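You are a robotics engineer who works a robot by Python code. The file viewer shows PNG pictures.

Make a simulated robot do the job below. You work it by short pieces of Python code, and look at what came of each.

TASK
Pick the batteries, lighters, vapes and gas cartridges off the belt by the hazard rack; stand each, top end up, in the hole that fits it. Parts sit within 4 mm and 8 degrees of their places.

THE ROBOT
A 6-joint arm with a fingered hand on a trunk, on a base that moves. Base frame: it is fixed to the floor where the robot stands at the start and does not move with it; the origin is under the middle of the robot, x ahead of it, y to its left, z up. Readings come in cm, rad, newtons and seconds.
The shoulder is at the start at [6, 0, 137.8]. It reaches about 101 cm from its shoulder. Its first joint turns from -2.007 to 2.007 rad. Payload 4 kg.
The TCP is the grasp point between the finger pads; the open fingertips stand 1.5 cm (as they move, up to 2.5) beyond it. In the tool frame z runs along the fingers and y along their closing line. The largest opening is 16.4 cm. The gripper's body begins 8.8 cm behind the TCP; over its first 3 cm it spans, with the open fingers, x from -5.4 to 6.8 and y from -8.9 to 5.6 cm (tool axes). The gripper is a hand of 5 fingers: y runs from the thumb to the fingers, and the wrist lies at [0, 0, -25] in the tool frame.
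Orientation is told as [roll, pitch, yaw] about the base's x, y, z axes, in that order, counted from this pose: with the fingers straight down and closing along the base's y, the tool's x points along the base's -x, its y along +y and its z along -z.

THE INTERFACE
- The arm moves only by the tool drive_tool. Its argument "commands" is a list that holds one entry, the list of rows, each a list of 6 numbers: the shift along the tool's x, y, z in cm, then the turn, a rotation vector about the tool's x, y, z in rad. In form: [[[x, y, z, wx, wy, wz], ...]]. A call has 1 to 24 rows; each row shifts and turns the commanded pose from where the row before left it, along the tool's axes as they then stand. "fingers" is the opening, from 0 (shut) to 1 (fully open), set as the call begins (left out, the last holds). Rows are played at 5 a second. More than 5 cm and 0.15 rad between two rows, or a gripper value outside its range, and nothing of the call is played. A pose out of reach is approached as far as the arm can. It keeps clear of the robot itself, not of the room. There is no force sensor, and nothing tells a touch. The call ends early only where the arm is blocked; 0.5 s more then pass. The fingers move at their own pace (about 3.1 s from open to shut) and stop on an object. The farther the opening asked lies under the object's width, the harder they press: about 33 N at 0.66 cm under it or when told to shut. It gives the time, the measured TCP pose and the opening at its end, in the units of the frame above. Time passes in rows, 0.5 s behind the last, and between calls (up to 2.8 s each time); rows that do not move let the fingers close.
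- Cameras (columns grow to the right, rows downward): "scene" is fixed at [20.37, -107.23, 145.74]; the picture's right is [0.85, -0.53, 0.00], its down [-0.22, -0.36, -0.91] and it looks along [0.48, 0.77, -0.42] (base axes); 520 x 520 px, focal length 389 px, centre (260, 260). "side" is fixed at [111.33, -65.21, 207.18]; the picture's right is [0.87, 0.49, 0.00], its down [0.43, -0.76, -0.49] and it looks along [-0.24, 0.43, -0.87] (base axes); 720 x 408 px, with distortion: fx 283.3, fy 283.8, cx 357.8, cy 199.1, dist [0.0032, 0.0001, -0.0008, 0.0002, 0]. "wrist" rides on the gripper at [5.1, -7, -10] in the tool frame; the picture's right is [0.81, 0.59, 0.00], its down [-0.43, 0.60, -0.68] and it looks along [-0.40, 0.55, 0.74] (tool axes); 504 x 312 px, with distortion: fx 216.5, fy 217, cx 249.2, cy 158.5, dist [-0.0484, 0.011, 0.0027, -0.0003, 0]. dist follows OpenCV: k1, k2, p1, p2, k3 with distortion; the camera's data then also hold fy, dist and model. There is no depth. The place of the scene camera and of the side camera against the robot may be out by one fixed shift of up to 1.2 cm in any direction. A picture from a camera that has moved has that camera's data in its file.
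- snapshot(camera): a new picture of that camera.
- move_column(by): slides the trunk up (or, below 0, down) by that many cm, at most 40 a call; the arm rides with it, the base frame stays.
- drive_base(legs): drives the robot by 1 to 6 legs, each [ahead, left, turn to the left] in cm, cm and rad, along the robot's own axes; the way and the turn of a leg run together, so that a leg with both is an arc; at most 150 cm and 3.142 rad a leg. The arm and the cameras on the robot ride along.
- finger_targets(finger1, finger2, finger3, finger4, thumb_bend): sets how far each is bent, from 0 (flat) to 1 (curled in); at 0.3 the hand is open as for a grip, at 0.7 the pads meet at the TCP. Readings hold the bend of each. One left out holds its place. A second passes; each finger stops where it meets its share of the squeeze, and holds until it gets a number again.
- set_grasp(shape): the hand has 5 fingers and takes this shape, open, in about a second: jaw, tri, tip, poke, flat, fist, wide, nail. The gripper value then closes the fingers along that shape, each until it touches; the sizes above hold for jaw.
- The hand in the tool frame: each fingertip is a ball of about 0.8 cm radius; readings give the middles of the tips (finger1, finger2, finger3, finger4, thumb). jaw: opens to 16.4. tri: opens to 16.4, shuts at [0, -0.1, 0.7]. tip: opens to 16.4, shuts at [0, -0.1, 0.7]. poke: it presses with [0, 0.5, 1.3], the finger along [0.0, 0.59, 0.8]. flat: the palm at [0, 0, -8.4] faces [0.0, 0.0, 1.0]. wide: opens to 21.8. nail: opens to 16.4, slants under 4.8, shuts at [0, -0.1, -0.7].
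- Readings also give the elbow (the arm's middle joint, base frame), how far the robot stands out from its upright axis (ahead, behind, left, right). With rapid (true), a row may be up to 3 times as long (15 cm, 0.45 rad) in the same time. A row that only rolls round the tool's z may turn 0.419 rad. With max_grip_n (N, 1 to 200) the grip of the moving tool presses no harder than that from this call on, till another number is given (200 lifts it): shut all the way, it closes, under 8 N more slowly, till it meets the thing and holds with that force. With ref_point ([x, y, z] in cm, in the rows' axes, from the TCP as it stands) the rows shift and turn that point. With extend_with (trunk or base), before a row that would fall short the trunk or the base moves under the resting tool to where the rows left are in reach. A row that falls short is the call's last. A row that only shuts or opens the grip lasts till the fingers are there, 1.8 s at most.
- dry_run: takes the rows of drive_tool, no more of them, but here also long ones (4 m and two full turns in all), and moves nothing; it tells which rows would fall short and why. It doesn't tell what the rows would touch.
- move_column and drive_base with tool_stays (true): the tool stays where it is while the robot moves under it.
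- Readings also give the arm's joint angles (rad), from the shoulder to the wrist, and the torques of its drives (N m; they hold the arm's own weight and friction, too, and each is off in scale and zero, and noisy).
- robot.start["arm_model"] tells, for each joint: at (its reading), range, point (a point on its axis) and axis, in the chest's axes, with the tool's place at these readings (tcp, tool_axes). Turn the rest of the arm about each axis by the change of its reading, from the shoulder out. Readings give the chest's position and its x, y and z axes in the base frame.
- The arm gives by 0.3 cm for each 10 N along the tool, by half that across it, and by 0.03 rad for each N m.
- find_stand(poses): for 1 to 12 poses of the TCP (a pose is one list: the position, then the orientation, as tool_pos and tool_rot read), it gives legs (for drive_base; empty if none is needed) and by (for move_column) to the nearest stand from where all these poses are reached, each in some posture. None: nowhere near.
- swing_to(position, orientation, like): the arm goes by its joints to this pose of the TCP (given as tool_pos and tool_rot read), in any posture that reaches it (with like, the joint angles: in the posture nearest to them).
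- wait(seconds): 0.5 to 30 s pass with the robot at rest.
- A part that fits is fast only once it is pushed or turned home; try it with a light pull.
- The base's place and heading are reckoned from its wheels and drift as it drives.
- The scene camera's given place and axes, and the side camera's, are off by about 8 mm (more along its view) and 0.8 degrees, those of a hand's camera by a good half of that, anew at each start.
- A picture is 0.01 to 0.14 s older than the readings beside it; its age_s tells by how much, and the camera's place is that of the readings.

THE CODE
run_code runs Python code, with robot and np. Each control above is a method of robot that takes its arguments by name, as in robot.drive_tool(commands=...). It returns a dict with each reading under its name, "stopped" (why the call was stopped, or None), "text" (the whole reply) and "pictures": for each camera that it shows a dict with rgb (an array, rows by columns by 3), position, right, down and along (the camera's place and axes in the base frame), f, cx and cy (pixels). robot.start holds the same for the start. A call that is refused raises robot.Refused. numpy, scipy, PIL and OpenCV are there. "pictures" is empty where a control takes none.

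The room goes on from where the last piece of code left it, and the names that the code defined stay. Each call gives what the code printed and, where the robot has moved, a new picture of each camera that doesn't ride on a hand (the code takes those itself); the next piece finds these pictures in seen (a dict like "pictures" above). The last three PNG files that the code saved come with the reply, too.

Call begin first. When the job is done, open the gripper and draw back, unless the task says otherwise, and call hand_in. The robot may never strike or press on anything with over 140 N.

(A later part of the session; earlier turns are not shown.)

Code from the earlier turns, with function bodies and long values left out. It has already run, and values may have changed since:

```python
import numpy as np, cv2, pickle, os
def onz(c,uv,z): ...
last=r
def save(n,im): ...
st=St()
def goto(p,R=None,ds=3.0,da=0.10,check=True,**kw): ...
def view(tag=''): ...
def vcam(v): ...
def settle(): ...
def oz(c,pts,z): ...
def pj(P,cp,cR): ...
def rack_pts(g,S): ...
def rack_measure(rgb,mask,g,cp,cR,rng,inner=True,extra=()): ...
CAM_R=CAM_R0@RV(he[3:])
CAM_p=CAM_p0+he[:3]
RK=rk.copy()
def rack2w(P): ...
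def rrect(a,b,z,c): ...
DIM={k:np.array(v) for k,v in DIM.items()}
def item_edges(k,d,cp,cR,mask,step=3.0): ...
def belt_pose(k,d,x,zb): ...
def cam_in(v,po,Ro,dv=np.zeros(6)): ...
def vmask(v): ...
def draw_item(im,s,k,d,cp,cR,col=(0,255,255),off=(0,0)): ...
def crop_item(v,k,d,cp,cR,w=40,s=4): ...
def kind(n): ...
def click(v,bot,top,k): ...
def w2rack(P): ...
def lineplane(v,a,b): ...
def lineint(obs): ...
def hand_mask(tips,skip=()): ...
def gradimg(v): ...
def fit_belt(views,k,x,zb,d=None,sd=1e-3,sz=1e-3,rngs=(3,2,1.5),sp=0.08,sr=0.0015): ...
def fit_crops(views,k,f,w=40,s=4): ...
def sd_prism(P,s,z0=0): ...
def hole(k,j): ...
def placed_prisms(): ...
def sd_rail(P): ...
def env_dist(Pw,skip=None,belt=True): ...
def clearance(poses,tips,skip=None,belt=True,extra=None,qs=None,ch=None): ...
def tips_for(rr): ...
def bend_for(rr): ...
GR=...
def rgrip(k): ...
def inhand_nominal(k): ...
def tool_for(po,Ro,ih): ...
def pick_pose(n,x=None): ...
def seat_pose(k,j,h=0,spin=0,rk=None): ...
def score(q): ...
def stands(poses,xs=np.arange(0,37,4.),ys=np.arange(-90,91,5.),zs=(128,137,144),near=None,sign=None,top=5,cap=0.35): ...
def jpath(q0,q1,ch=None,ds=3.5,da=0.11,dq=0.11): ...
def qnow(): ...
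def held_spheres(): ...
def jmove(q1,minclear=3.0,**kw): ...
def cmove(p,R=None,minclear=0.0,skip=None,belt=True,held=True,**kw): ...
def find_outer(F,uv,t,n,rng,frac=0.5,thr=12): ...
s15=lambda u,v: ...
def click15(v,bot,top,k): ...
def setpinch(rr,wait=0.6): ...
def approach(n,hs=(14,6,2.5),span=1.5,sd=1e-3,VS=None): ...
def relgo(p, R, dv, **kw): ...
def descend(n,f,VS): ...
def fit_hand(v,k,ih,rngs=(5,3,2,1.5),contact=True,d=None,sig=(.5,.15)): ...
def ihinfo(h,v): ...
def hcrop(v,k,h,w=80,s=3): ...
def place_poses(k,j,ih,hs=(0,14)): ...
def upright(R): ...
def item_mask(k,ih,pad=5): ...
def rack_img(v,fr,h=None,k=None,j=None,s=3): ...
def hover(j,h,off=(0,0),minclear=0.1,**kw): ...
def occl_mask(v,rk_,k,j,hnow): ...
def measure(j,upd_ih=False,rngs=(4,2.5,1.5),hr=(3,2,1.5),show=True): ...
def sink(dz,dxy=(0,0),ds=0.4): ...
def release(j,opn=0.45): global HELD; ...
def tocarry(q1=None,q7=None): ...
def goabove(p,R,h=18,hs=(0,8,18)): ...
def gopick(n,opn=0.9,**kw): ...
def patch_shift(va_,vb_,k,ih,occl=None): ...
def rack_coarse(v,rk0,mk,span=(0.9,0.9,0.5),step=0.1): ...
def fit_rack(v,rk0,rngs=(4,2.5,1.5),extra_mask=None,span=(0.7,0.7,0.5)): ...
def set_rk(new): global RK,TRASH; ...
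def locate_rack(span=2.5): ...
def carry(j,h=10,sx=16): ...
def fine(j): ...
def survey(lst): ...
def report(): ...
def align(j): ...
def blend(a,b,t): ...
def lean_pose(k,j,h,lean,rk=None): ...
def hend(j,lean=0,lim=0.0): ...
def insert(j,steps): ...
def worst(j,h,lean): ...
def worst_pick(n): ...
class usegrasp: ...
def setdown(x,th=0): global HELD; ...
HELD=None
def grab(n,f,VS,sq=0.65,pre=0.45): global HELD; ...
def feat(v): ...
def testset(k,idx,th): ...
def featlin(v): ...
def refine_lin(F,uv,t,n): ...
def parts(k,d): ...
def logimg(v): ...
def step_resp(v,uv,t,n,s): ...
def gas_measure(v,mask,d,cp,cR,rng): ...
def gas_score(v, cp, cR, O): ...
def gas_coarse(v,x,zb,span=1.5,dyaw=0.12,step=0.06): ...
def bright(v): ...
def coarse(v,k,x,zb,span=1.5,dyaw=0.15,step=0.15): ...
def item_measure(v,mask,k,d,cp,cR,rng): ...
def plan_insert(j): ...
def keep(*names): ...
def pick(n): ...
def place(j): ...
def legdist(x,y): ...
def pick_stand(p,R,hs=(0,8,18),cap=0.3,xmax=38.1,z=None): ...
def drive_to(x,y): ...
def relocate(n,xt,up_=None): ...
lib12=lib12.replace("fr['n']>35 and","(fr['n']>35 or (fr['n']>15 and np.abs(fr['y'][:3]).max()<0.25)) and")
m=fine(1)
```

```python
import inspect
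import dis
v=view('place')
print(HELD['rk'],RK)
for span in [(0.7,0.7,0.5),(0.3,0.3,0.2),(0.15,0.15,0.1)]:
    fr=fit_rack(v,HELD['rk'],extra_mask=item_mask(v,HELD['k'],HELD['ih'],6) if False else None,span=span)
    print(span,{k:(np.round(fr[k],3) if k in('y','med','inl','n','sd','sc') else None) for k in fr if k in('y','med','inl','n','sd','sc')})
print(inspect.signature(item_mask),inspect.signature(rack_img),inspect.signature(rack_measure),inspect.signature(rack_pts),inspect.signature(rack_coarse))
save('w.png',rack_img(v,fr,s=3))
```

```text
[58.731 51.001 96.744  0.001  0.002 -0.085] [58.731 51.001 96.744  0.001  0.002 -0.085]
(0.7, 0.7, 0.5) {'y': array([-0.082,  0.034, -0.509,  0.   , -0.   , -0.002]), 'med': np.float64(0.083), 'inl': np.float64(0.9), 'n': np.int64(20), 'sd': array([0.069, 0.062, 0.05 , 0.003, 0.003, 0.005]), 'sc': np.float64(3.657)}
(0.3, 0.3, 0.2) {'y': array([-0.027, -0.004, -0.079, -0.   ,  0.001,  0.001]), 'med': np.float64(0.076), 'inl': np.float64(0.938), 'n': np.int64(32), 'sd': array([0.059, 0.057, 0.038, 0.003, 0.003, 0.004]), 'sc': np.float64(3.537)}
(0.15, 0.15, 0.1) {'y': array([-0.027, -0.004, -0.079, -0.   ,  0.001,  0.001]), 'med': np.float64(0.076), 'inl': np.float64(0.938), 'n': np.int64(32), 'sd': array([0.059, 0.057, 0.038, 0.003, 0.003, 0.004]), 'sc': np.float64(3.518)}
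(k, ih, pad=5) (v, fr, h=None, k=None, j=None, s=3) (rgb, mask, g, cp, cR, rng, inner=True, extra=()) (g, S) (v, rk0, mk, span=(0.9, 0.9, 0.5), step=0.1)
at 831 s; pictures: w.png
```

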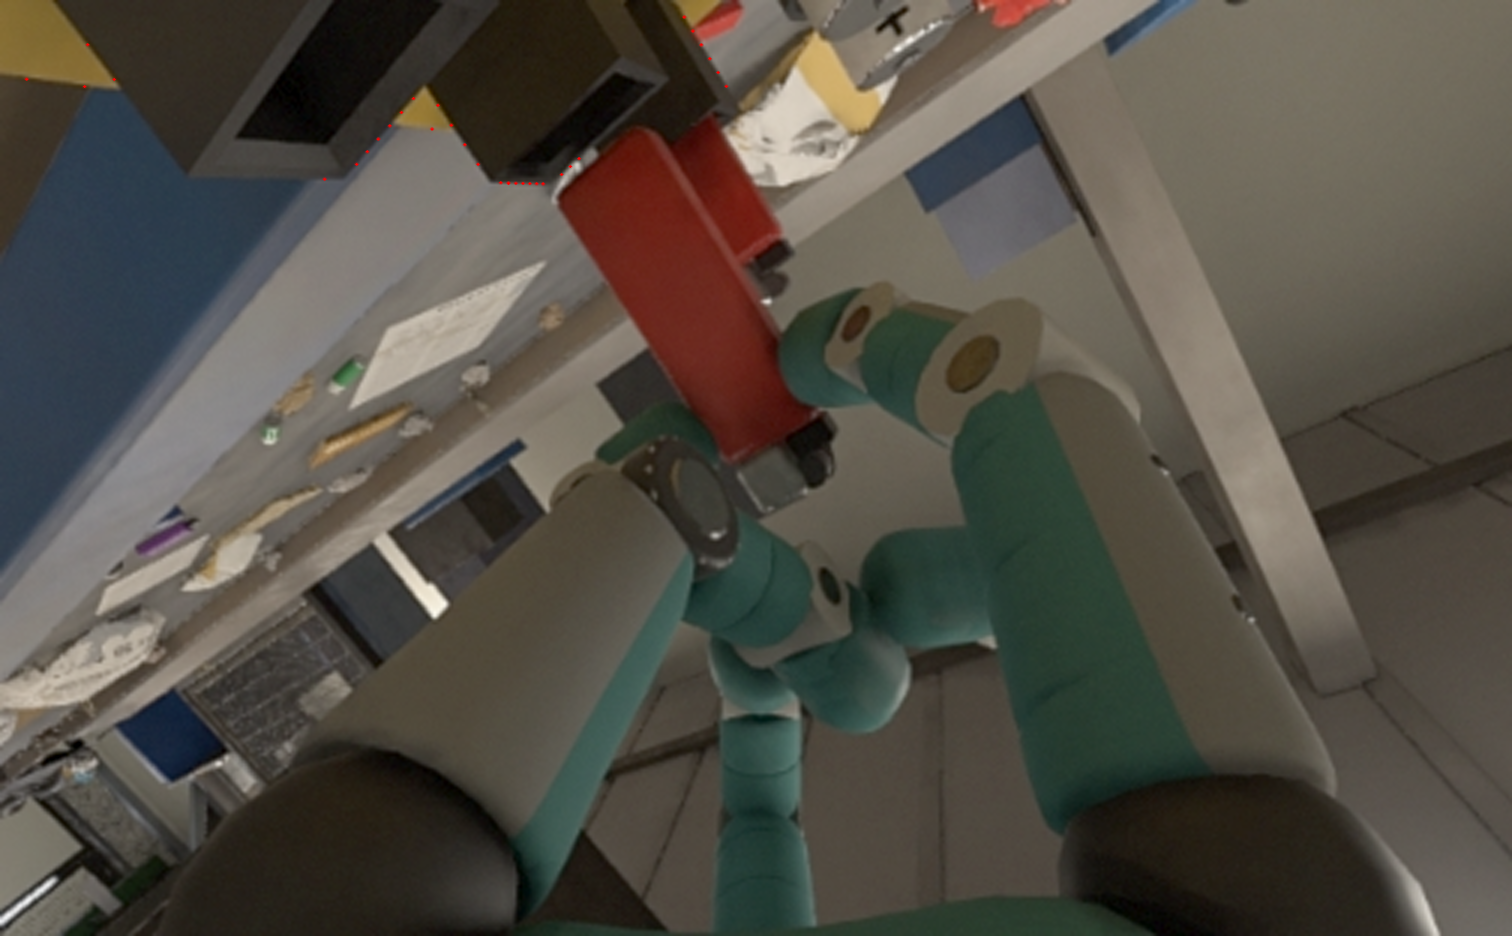

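```python
_fit_rack0=fit_rack
def fit_rack(v,rk0,rngs=(4,2.5,1.5),extra_mask=None,span=None):
    if span is not None: return _fit_rack0(v,rk0,rngs,extra_mask,span)
    a=_fit_rack0(v,rk0,rngs,extra_mask,(0.3,0.3,0.2))
    b=_fit_rack0(v,rk0,rngs,extra_mask,(0.7,0.7,0.5))
    return a if a['n']*a['inl']>=0.85*b['n']*b['inl'] else b
fine(1)
print(HELD['m']['e0'],HELD['m']['good'],HELD['rk'])
print(plan_insert(1))
save('w.png',rack_img(HELD['m']['v'],HELD['m']['fr'],HELD['m']['h'],'lig',1,s=3))
```

```text
e0 [-0.09 -0.09  3.93] slip [ 0.11 -0.05 -0.03] lean [-1.4  0.9] spin 0.6 | rack n 27 inl 0.93 sc 3.7 y [-0.05 -0.02 -0.  ] | tilt 26.3 side 0.5 spin -1.7 pinch in item [0.   0.34 5.6 ] bottom [-0.   -5.21  3.55] med 0.16 n 72
[-0.091 -0.092  3.926] True [58.652 50.983 96.736  0.     0.002 -0.084]
  insert plan [(np.float64(0.25), 0), (np.float64(0.25), 2), (np.float64(0.25), 4), (np.float64(0.25), 5.5)] (0.35, 0) [(0, 2, 0.71), (0, 2, 0.94), (0, 1, 1.1), (0, 2, 1.28)]
[(np.float64(2.586395160183294), 0), (0.35, 0)]
at 832 s; pictures: scene, side, w.png
```

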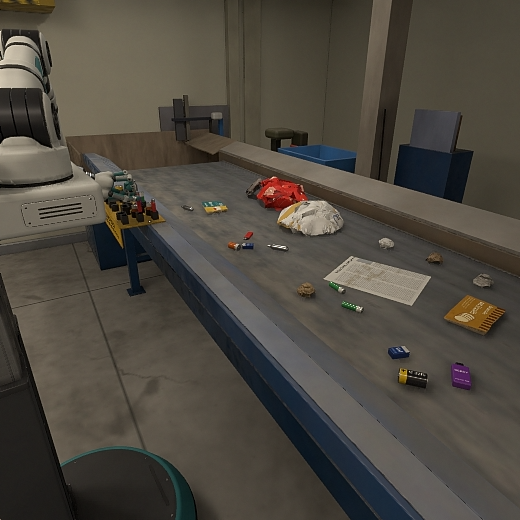

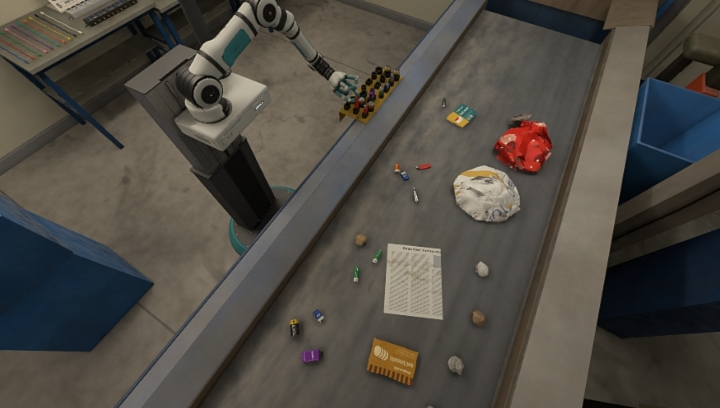

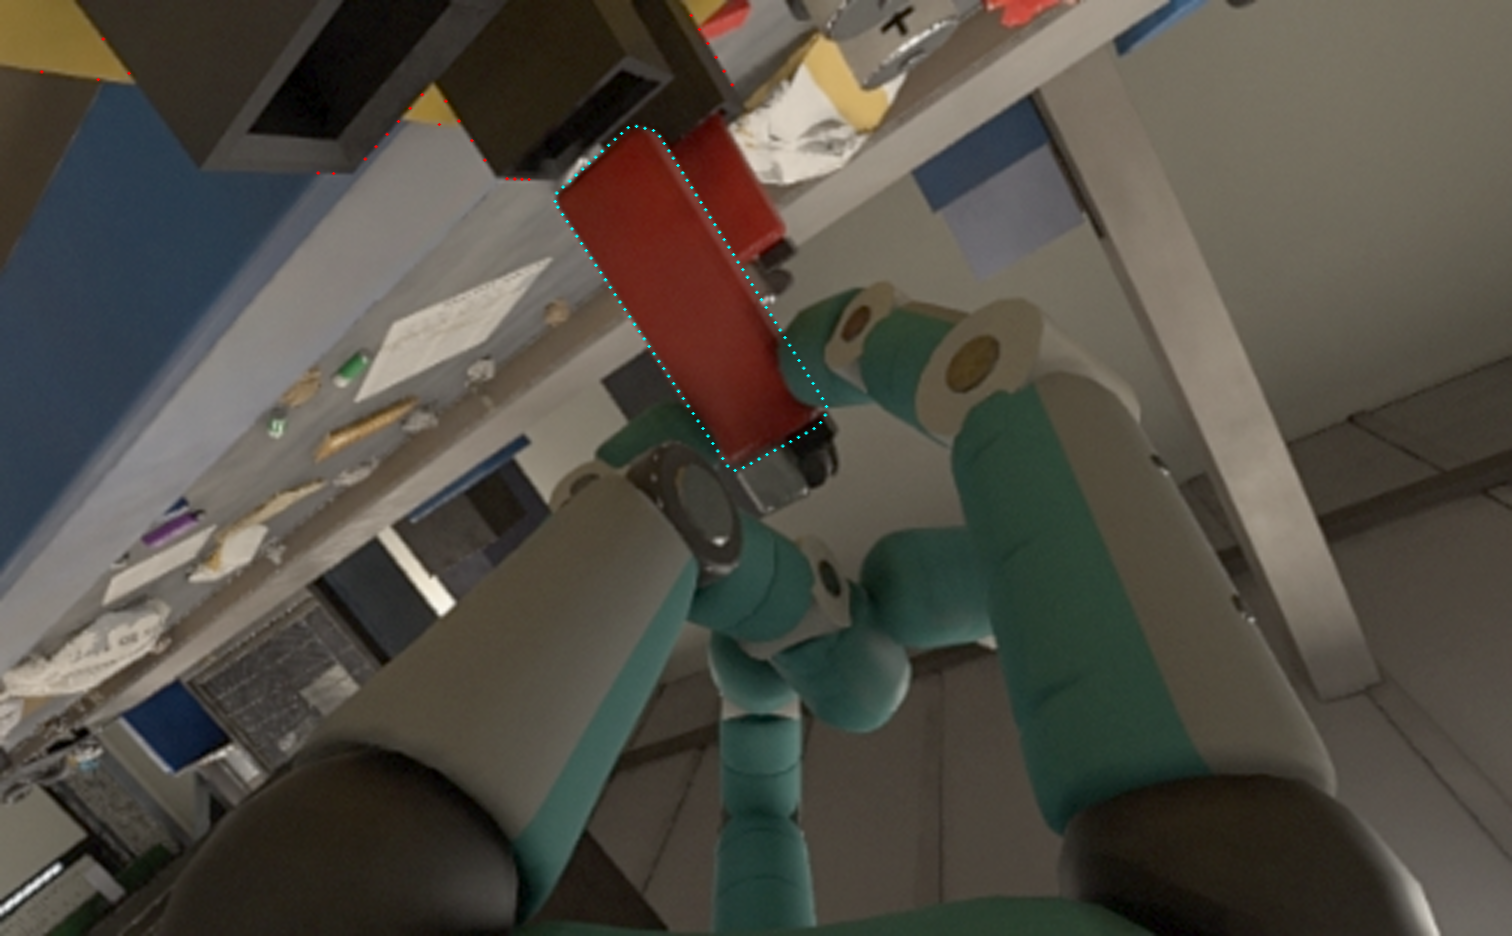

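```python
ok=insert(1,plan_insert(1));print(ok)
```

```text
insert plan [(np.float64(0.25), 0), (np.float64(0.25), 2), (np.float64(0.25), 4), (np.float64(0.25), 5.5)] (0.35, 0) [(0, 2, 0.71), (0, 2, 0.94), (0, 1, 1.1), (0, 2, 1.28)]
  e0 [-0.05  0.11  2.86] slip [0.15 0.06 0.26] lean [-1.2 -1.2] spin 0.6 | rack n 42 inl 0.95 sc 4.5 y [-0.06  0.04 -0.01] | tilt 26.2 side -0.8 spin -1.2 pinch in item [-0.04  0.36  5.66] bottom [ 0.11 -4.94  3.46] med 0.15 n 51
  h 2.59 0 patch (0.96, 4, 5) tq -19.75 0.08
CHECK: may be caught
False
at 834 s; pictures: scene, side, i.png
```

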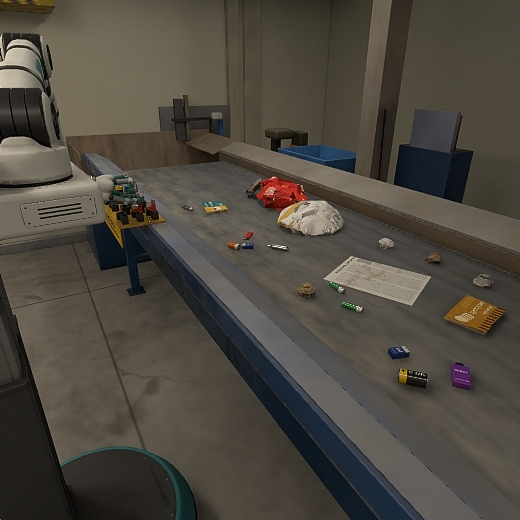

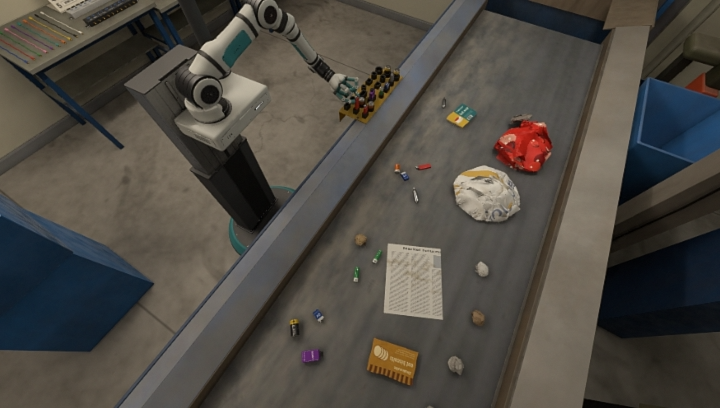

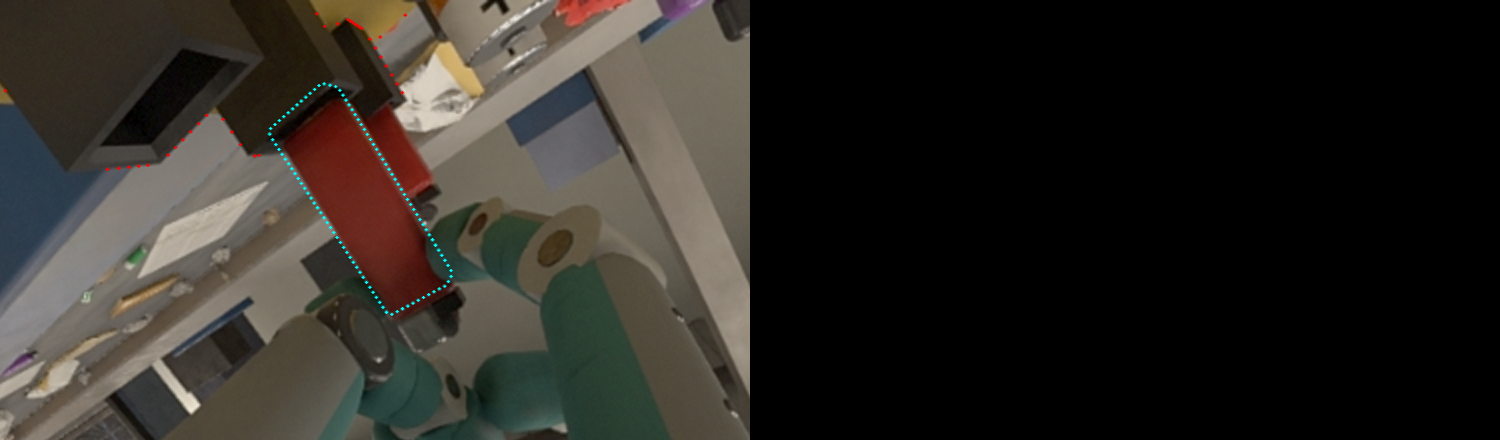

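```python
v=view('place')
from PIL import Image
import cv2
def zoom(v,x0,y0,x1,y1,s=8,gam=0.6):
    im=v['rgb'][y0:y1,x0:x1].astype(np.float32)/255
    im=(im**gam*255).clip(0,255).astype(np.uint8)
    return cv2.resize(im,None,fx=s,fy=s,interpolation=cv2.INTER_CUBIC)
a=zoom(HELD['m']['v'],140,0,280,100,5);b=zoom(v,140,0,280,100,5)
save('z.png',np.hstack([a,b]))
print(hole('lig') if True else '',DIM['lig'])
```

```text
Traceback (most recent call last):
  File "code88", line 10, in <module>
    print(hole('lig') if True else '',DIM['lig'])
          ~~~~^^^^^^^
TypeError: hole() missing 1 required positional argument: 'j'
at 834 s; pictures: z.png
```

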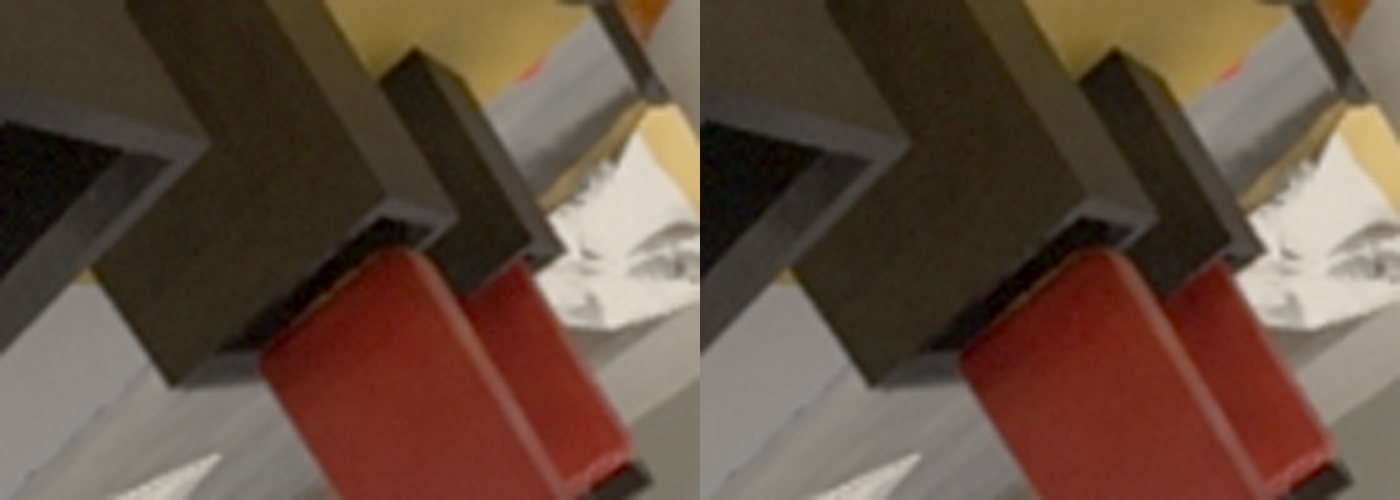

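```python
print(hole('lig',1),DIM['lig'])
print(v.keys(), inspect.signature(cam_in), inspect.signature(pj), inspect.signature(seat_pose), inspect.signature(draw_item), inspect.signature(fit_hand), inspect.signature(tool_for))
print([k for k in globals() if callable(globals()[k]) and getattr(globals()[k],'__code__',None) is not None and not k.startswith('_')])
print(HELD['ih'],HELD['ih0'],HELD['m']['h'].keys())
print(st.p,st.R,CAM_p,CAM_R)
print(last['text'])
```

```text
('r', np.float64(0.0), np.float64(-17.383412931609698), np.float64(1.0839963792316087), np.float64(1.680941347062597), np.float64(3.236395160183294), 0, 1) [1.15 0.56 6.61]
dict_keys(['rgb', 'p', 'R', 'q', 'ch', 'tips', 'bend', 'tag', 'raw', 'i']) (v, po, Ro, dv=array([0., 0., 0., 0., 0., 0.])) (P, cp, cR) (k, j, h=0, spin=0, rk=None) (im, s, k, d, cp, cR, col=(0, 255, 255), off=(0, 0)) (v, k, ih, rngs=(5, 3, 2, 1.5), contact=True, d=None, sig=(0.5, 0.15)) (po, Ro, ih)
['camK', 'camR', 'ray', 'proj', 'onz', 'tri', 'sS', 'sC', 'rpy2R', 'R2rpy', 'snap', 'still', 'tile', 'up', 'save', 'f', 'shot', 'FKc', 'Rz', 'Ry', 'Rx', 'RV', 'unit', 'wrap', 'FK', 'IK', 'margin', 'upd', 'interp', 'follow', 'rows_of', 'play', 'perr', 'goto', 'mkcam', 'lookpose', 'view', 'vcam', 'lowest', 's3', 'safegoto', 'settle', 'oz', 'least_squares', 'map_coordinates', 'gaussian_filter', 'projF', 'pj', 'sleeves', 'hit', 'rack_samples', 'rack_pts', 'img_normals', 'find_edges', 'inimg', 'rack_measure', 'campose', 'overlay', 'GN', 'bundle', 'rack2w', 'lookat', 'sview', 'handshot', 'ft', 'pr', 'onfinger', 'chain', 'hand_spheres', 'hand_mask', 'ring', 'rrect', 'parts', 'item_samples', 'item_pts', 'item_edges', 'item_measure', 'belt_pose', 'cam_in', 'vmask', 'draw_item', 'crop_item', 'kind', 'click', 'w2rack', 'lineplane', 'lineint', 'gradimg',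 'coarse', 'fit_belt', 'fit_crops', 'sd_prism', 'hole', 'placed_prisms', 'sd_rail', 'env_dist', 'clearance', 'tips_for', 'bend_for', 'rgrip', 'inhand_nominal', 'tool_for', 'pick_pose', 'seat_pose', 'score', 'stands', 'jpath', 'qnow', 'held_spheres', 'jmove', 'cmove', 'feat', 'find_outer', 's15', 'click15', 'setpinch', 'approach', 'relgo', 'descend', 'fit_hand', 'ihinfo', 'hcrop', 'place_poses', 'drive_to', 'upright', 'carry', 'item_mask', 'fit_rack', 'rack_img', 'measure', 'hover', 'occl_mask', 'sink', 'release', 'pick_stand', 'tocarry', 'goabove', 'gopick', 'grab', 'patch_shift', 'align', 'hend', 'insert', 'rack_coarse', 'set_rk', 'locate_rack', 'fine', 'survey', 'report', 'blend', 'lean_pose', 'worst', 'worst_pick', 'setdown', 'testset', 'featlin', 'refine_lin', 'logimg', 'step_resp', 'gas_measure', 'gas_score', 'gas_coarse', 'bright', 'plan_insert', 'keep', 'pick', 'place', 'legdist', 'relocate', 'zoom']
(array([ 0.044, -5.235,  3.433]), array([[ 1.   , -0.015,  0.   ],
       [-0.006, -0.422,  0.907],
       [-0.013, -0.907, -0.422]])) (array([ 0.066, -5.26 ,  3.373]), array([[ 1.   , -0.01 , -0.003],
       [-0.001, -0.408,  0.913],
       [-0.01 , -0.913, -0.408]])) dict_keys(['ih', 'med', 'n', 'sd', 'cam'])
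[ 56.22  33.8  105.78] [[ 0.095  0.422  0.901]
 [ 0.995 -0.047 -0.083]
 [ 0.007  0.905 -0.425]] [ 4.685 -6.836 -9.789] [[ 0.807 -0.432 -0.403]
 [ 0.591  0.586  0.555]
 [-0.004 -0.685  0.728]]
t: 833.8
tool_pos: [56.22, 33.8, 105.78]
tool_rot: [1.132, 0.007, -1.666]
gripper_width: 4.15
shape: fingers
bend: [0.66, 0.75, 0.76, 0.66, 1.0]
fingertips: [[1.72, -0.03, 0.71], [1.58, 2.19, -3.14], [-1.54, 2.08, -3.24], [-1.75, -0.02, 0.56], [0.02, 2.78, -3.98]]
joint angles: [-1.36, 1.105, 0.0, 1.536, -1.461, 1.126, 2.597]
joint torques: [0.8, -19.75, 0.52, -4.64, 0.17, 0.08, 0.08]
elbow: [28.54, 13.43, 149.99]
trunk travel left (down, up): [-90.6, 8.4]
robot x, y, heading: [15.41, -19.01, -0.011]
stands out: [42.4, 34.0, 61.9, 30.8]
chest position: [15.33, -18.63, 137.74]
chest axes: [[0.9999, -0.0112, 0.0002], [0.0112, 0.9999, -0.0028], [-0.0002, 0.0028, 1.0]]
at 834 s; pictures: none, as the robot has not moved
```

```python
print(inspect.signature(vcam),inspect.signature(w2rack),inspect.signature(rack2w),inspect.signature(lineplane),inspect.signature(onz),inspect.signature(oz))
ps,Rs=seat_pose('lig',1,0,rk=HELD['rk'])
print(ps,Rs)
cp,cR=cam_in(v,ps,Rs)
print(cp,cR)
# project hole model in seat frame
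hh=hole('lig',1);a,b,ht=hh[3],hh[4],hh[5]
im=zoom(v,140,0,280,100,10)
def P2(P):
    uv=pj(np.atleast_2d(P),cp,cR)
    uv=uv[0] if isinstance(uv,tuple) else uv
    return (uv-[140,0]+0.5)*10-0.5
def poly(im,P,col):
    u=P2(np.array(P));cv2.polylines(im,[np.round(u).astype(np.int32)],True,col,1,cv2.LINE_AA)
for (aa,bb) in [(b,a),(a,b)][:1]:
    poly(im,[[aa,bb,ht],[-aa,bb,ht],[-aa,-bb,ht],[aa,-bb,ht]],(255,255,0))
    poly(im,[[aa-.3,bb-.3,ht],[-aa+.3,bb-.3,ht],[-aa+.3,-bb+.3,ht],[aa-.3,-bb+.3,ht]],(0,255,0))
save('z.png',im)
```

```text
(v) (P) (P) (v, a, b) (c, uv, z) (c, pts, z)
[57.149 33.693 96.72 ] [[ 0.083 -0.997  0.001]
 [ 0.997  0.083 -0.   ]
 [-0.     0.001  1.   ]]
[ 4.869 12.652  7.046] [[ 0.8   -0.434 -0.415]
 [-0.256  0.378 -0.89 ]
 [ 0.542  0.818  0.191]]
at 834 s; pictures: z.png
```

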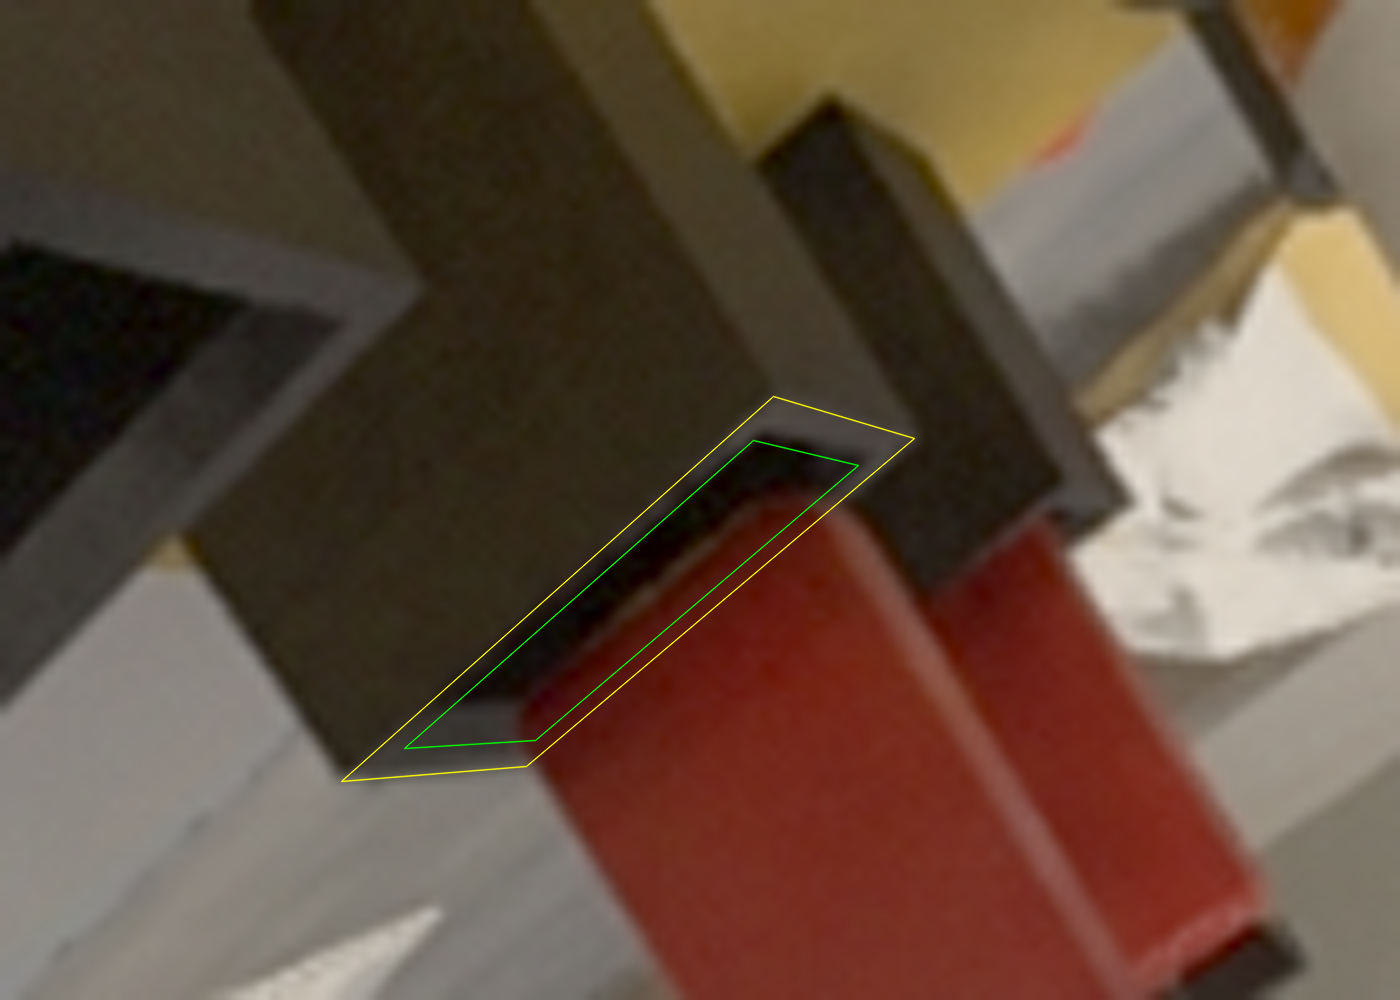

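```python
from scipy.optimize import fsolve
def onplane(zuv,z):
    return fsolve(lambda xy:(P2([xy[0],xy[1],z])[0]-zuv),[0,0])
for z in (3.24,3.33,3.4):
    print(z,[np.round(onplane(np.array(u,float),z),2) for u in [(520,712),(600,630),(750,512),(800,490),(840,510)]])
print('hole',[np.round(onplane(np.array(u,float),3.24),2) for u in [(465,700),(760,430),(850,455)]])
v_caught=v
p_caught=st.p.copy()
goto(st.p+[0,0,1.2],ds=0.5);settle()
m=measure(1)
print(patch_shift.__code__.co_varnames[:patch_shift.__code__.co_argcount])
v=m['v']
save('z.png',np.hstack([zoom(v_caught,160,10,300,190,5),zoom(v,160,10,300,190,5)]))
```

```text
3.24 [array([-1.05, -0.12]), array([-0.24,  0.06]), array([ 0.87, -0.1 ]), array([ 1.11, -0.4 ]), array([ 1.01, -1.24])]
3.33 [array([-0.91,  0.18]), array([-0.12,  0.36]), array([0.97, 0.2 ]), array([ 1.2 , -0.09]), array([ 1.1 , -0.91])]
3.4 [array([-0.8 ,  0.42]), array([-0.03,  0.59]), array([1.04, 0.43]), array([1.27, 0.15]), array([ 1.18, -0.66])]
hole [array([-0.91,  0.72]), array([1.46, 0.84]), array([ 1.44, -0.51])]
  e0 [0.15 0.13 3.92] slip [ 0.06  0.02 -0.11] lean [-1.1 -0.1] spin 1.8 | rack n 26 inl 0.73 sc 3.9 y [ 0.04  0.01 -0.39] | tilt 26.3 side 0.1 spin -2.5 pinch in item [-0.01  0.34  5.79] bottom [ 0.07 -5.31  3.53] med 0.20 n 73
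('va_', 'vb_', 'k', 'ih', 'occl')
at 835 s; pictures: scene, side, w.png, z.png
```

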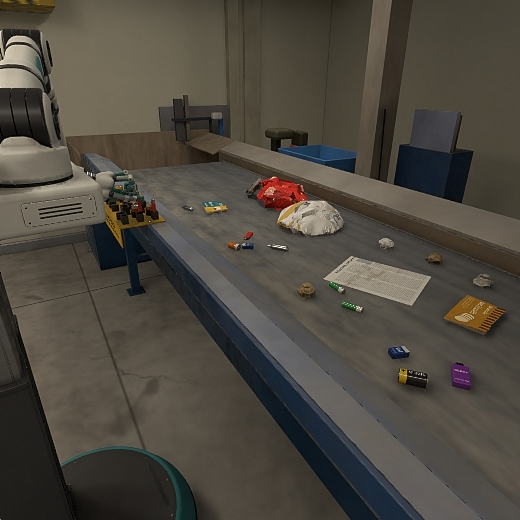

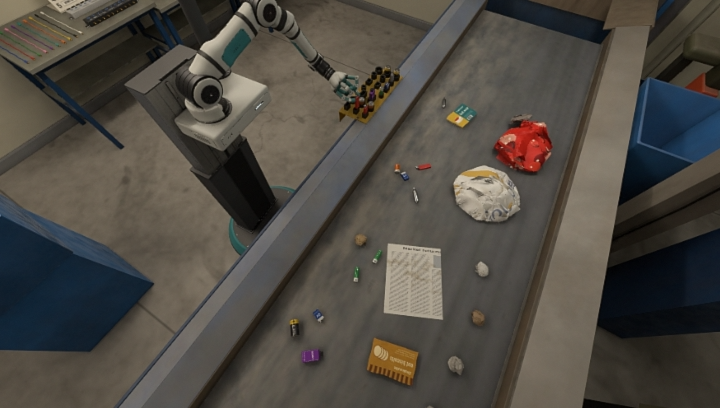

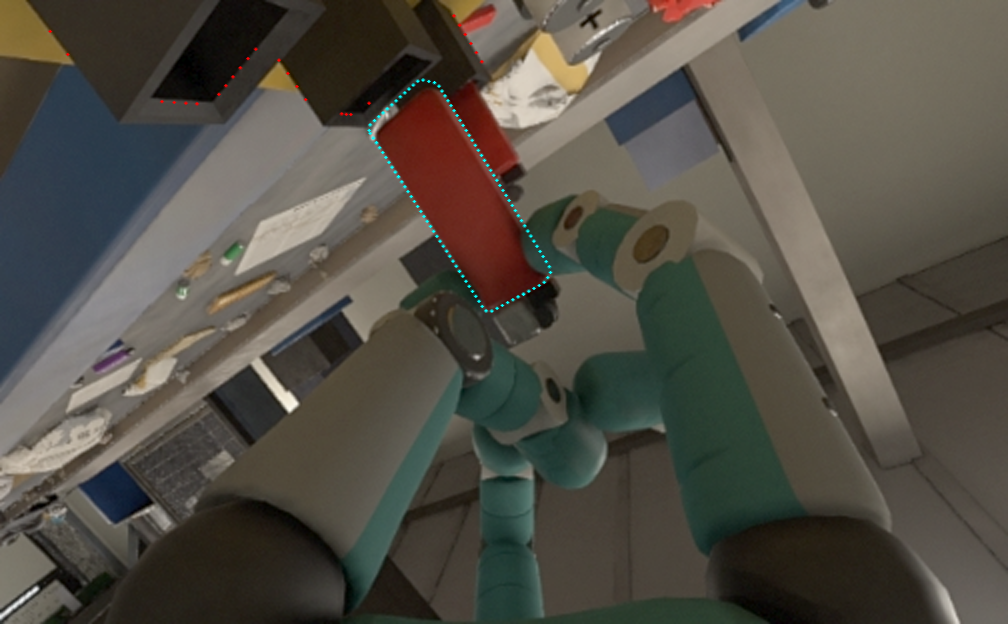

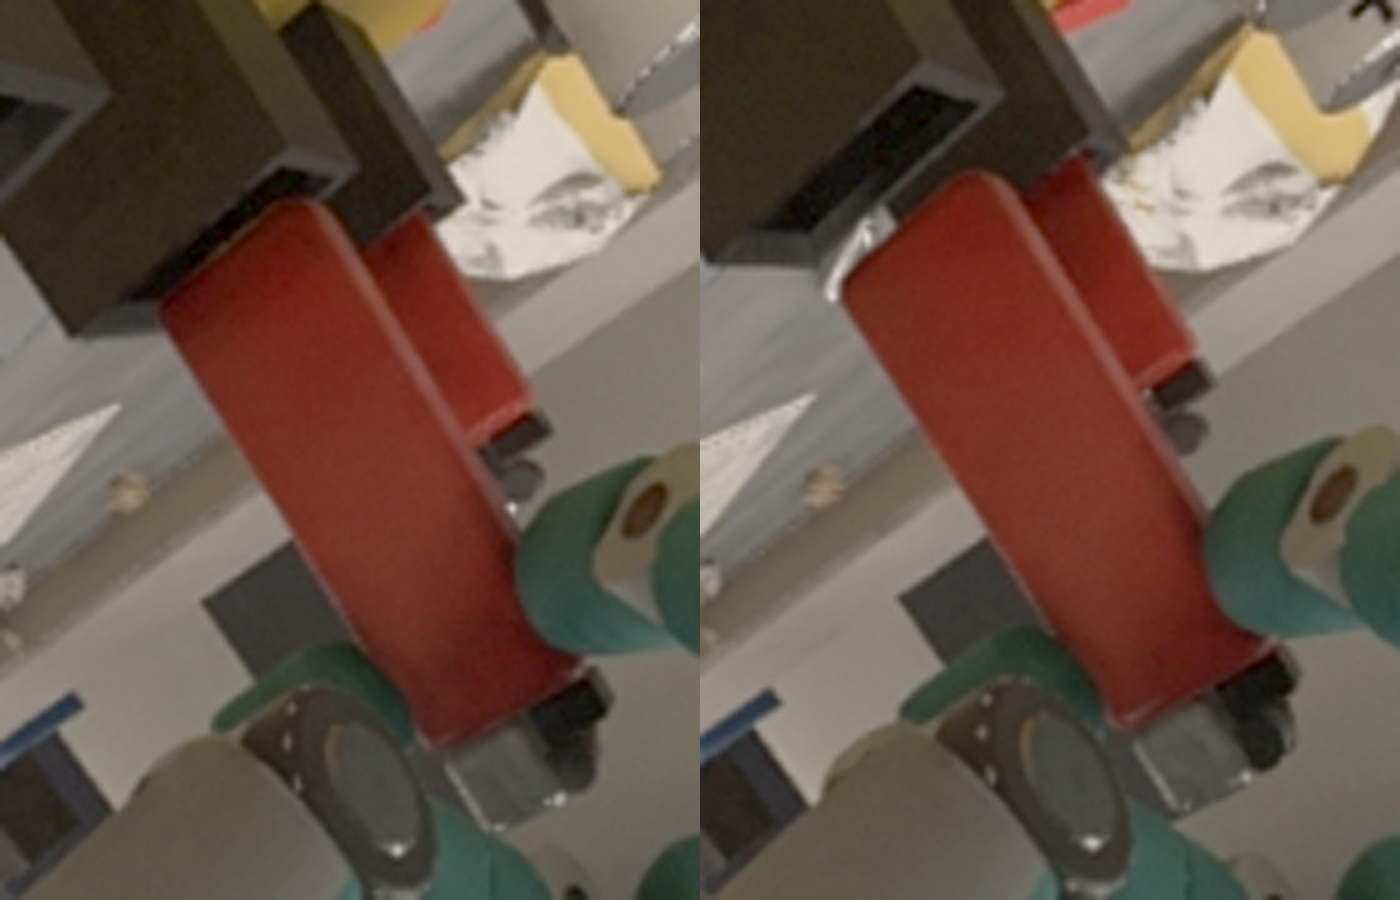

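```python
print(HELD['rk'])
p_,R_=HELD['ih']
HELD['ih']=(p_+R_[:,1]*(-0.43)+R_[:,0]*0.08,R_)
hover(1,3.85,ds=0.6)
m=measure(1,show=False);print(HELD['rk'])
HELD['m']=m
ok=insert(1,[(2.6,0)]);print(ok)
v=view('place')
save('z.png',np.hstack([zoom(m['v'],160,10,300,190,5),zoom(v,160,10,300,190,5)]))
```

```text
[58.594 51.016 96.72   0.     0.001 -0.083]
  e0 [-0.1   0.02  3.89] slip [-0.3  -0.08 -0.02] lean [-1.5  0.2] spin 0.3 | rack n 30 inl 0.97 sc 3.9 y [ 0.03 -0.   -0.02] | tilt 26.5 side 0.2 spin -1.3 pinch in item [-0.    0.4   5.71] bottom [ 0.05 -5.2   3.56] med 0.14 n 73
[58.599 51.017 96.692 -0.     0.002 -0.082]
  e0 [ 0.2  -0.02  2.47] slip [-0.51  0.12  0.09] lean [ 1.  -1.9] spin -0.1 | rack n 46 inl 0.96 sc 4.6 y [0.04 0.08 0.11] | tilt 24.1 side -1.8 spin -0.9 pinch in item [-0.    0.42  5.58] bottom [ 0.24 -5.19  3.32] med 0.13 n 42
  h 2.6 0 patch (0.95, 0, 0) tq -23.15 1.35
True
at 838 s; pictures: scene, side, i.png, z.png
```

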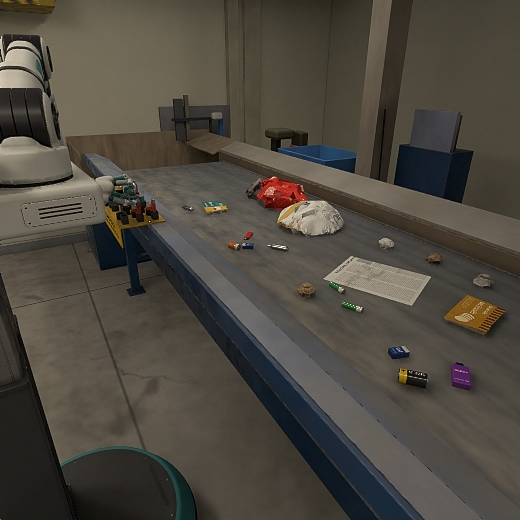

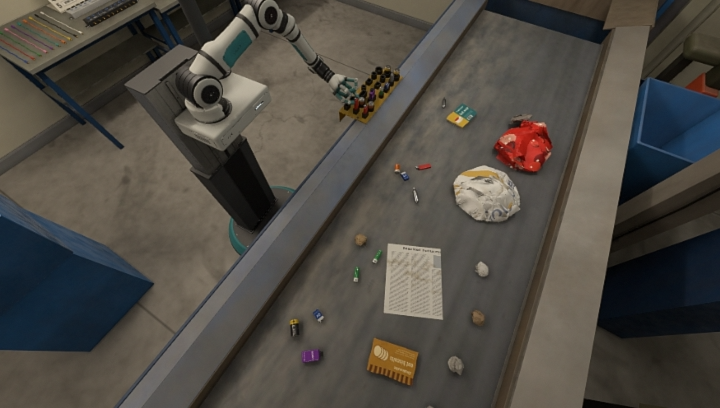

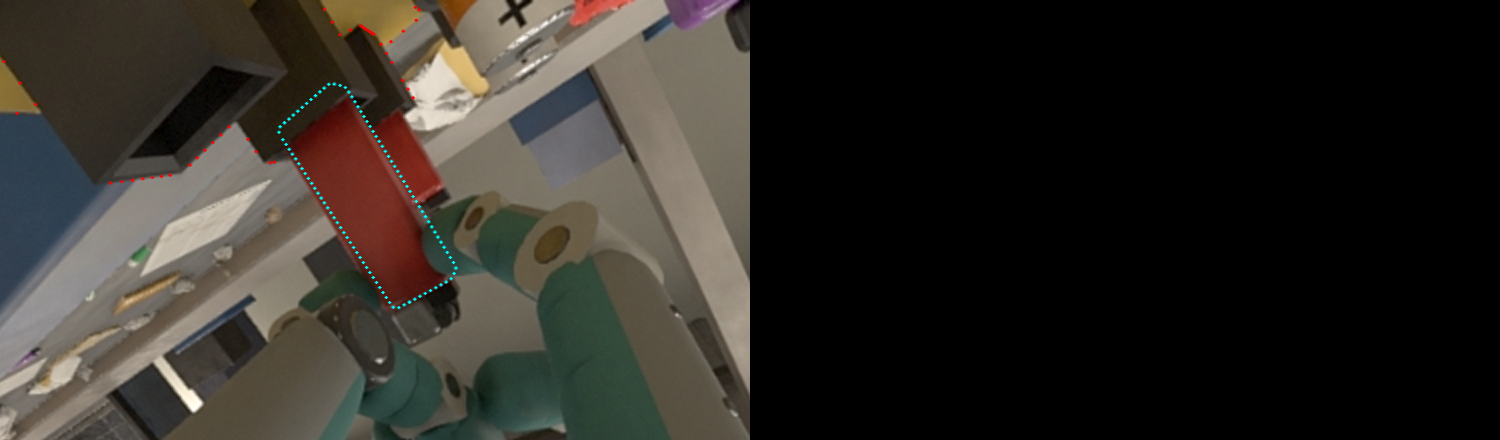

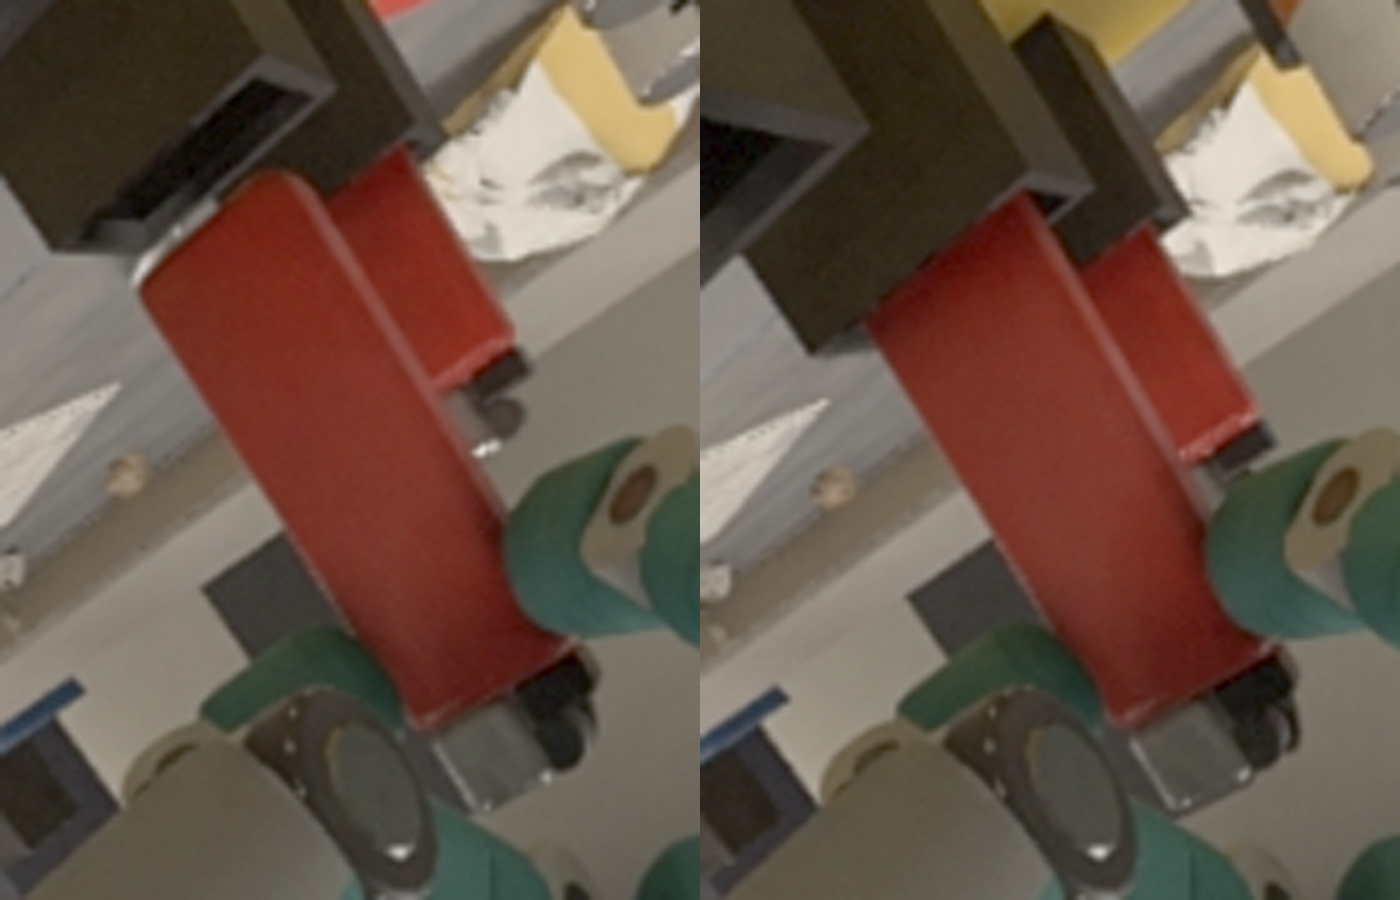

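```python
pl=plan_insert(1);print(pl)
ok=insert(1,[(1.5,pl[-1][1]),pl[-1]]);print(ok)
```

```text
insert plan [(np.float64(0.25), 0), (np.float64(0.25), 2), (np.float64(0.25), 4), (np.float64(0.25), 5.5)] (0.35, 0) [(0, 2, 1.02), (0, 2, 1.2), (4, 1, 1.39), (0, 1, 1.46)]
[(np.float64(2.586395160183294), 0), (0.35, 0)]
  e0 [-0.14  0.09  1.59] slip [-0.25  0.04  0.11] lean [-1.5 -1.4] spin -0.4 | rack n 64 inl 0.83 sc 4.8 y [-0.01 -0.07 -0.12] | tilt 26.6 side -1.3 spin -0.5 pinch in item [0.02 0.45 5.58] bottom [ 0.17 -5.06  3.55] med 0.11 n 37
  h 1.5 0 patch (0.96, 0, 1) tq -23.3 1.18
  e0 [0.04 0.08 0.21] slip [-0.57  0.08  0.11] lean [ 1.7 -1.5] spin 0.4 | rack n 84 inl 0.83 sc 4.8 y [0.04 0.02 0.1 ] | tilt 23.4 side -1.5 spin -0.8 pinch in item [-0.    0.43  5.56] bottom [ 0.21 -5.19  3.26] med 0.31 n 19
  h 0.35 0 patch (0.95, 0, 1) tq -23.05 1.11
True
at 841 s; pictures: scene, side, i.png
```

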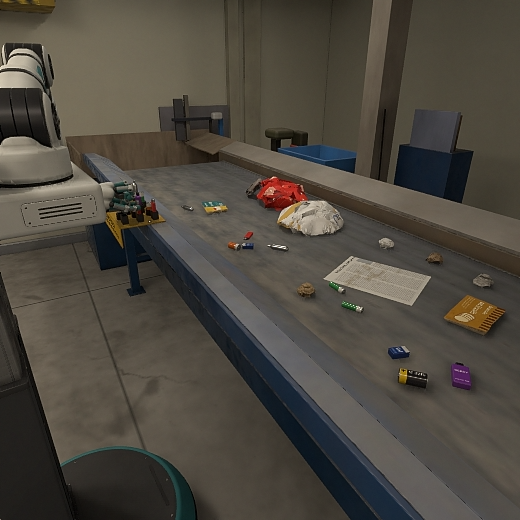

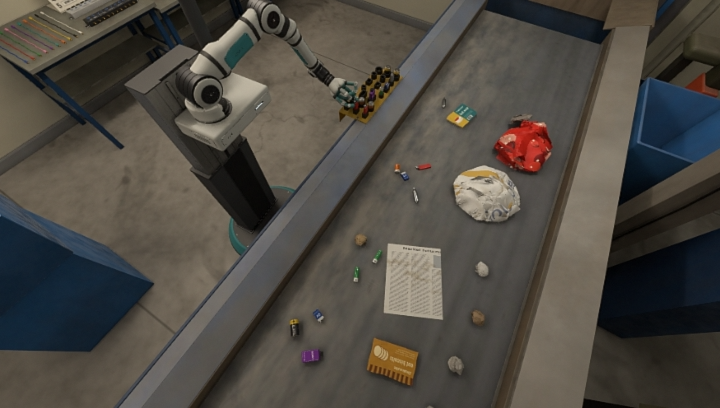

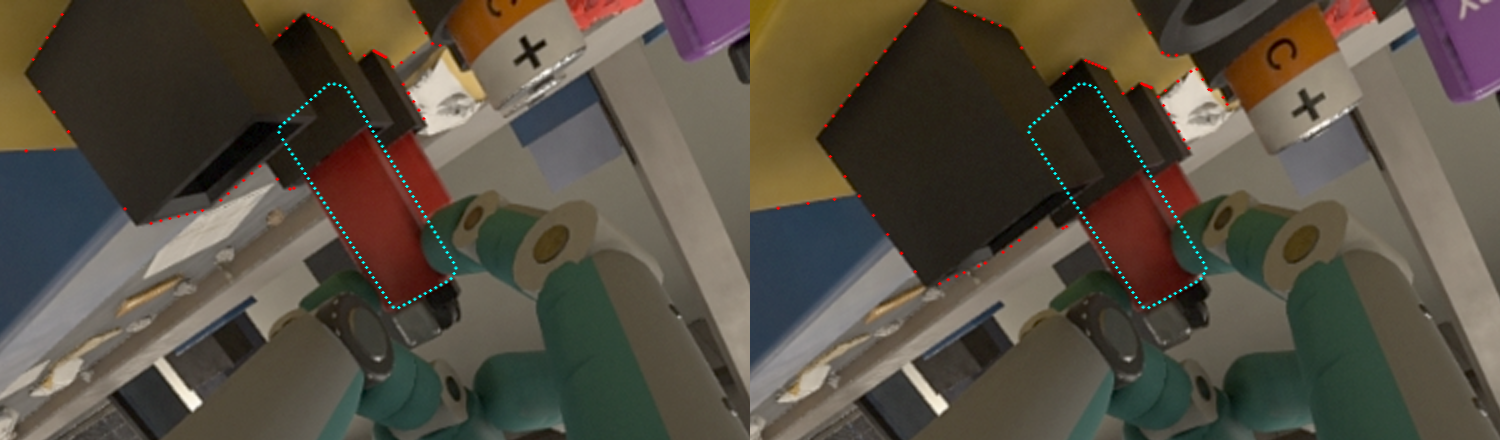

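```python
release(1,opn=0.4)
report()
```

```text
open 843.0 fingers [0.62, 0.75, 0.76, 0.62, 1.0] [[2.45, -0.74, 0.64], [1.58, 2.19, -3.14], [-1.54, 2.08, -3.24], [-2.37, -0.67, 0.67], [0.02, 2.78, -3.98]]
C1 [89.3 18.3] -71.0 {'belt': 0.49, 'item': -0.58} (array([ 28., -15.]), np.float64(0.34))
lig2 [101.4  26.6] -140.0 {'belt': 0.32, 'item': 0.19} (array([22., 24.]), np.float64(0.3))
9V1 [94.4 16.1] 143.0 {'belt': 0.4, 'item': -0.71} (array([ 26., -12.]), np.float64(0.38))
gas3 [102.8   7.5] 122.0 {'belt': 0.54, 'item': 0.22} (array([32., -9.]), np.float64(0.31))
grn3 [ 94.4 -41.3] -71.0 {'belt': 0.37} (array([ 34., -30.]), np.float64(0.31))
grn2 [ 99.2 -29.5] -95.0 {'belt': 0.37, 'item': -0.23} (array([ 32., -21.]), np.float64(0.31))
9V3 [ 87.9 -62.7] -24.0 {'belt': 0.4, 'item': 0.69} (array([ 38., -45.]), np.float64(0.26))
vap2 [ 92.2 -76.3] 34.0 {'belt': 0.44} (array([ 38., -45.]), np.float64(0.23))
D3 [ 81.9 -70.7] 126.0 {'belt': 0.8} (array([ 16., -60.]), np.float64(0.31))
gas1 [95.2 76.8] 98.0 {'belt': 0.54} (array([38., 51.]), np.float64(0.36))
at 846 s; pictures: scene, side, r.png
```

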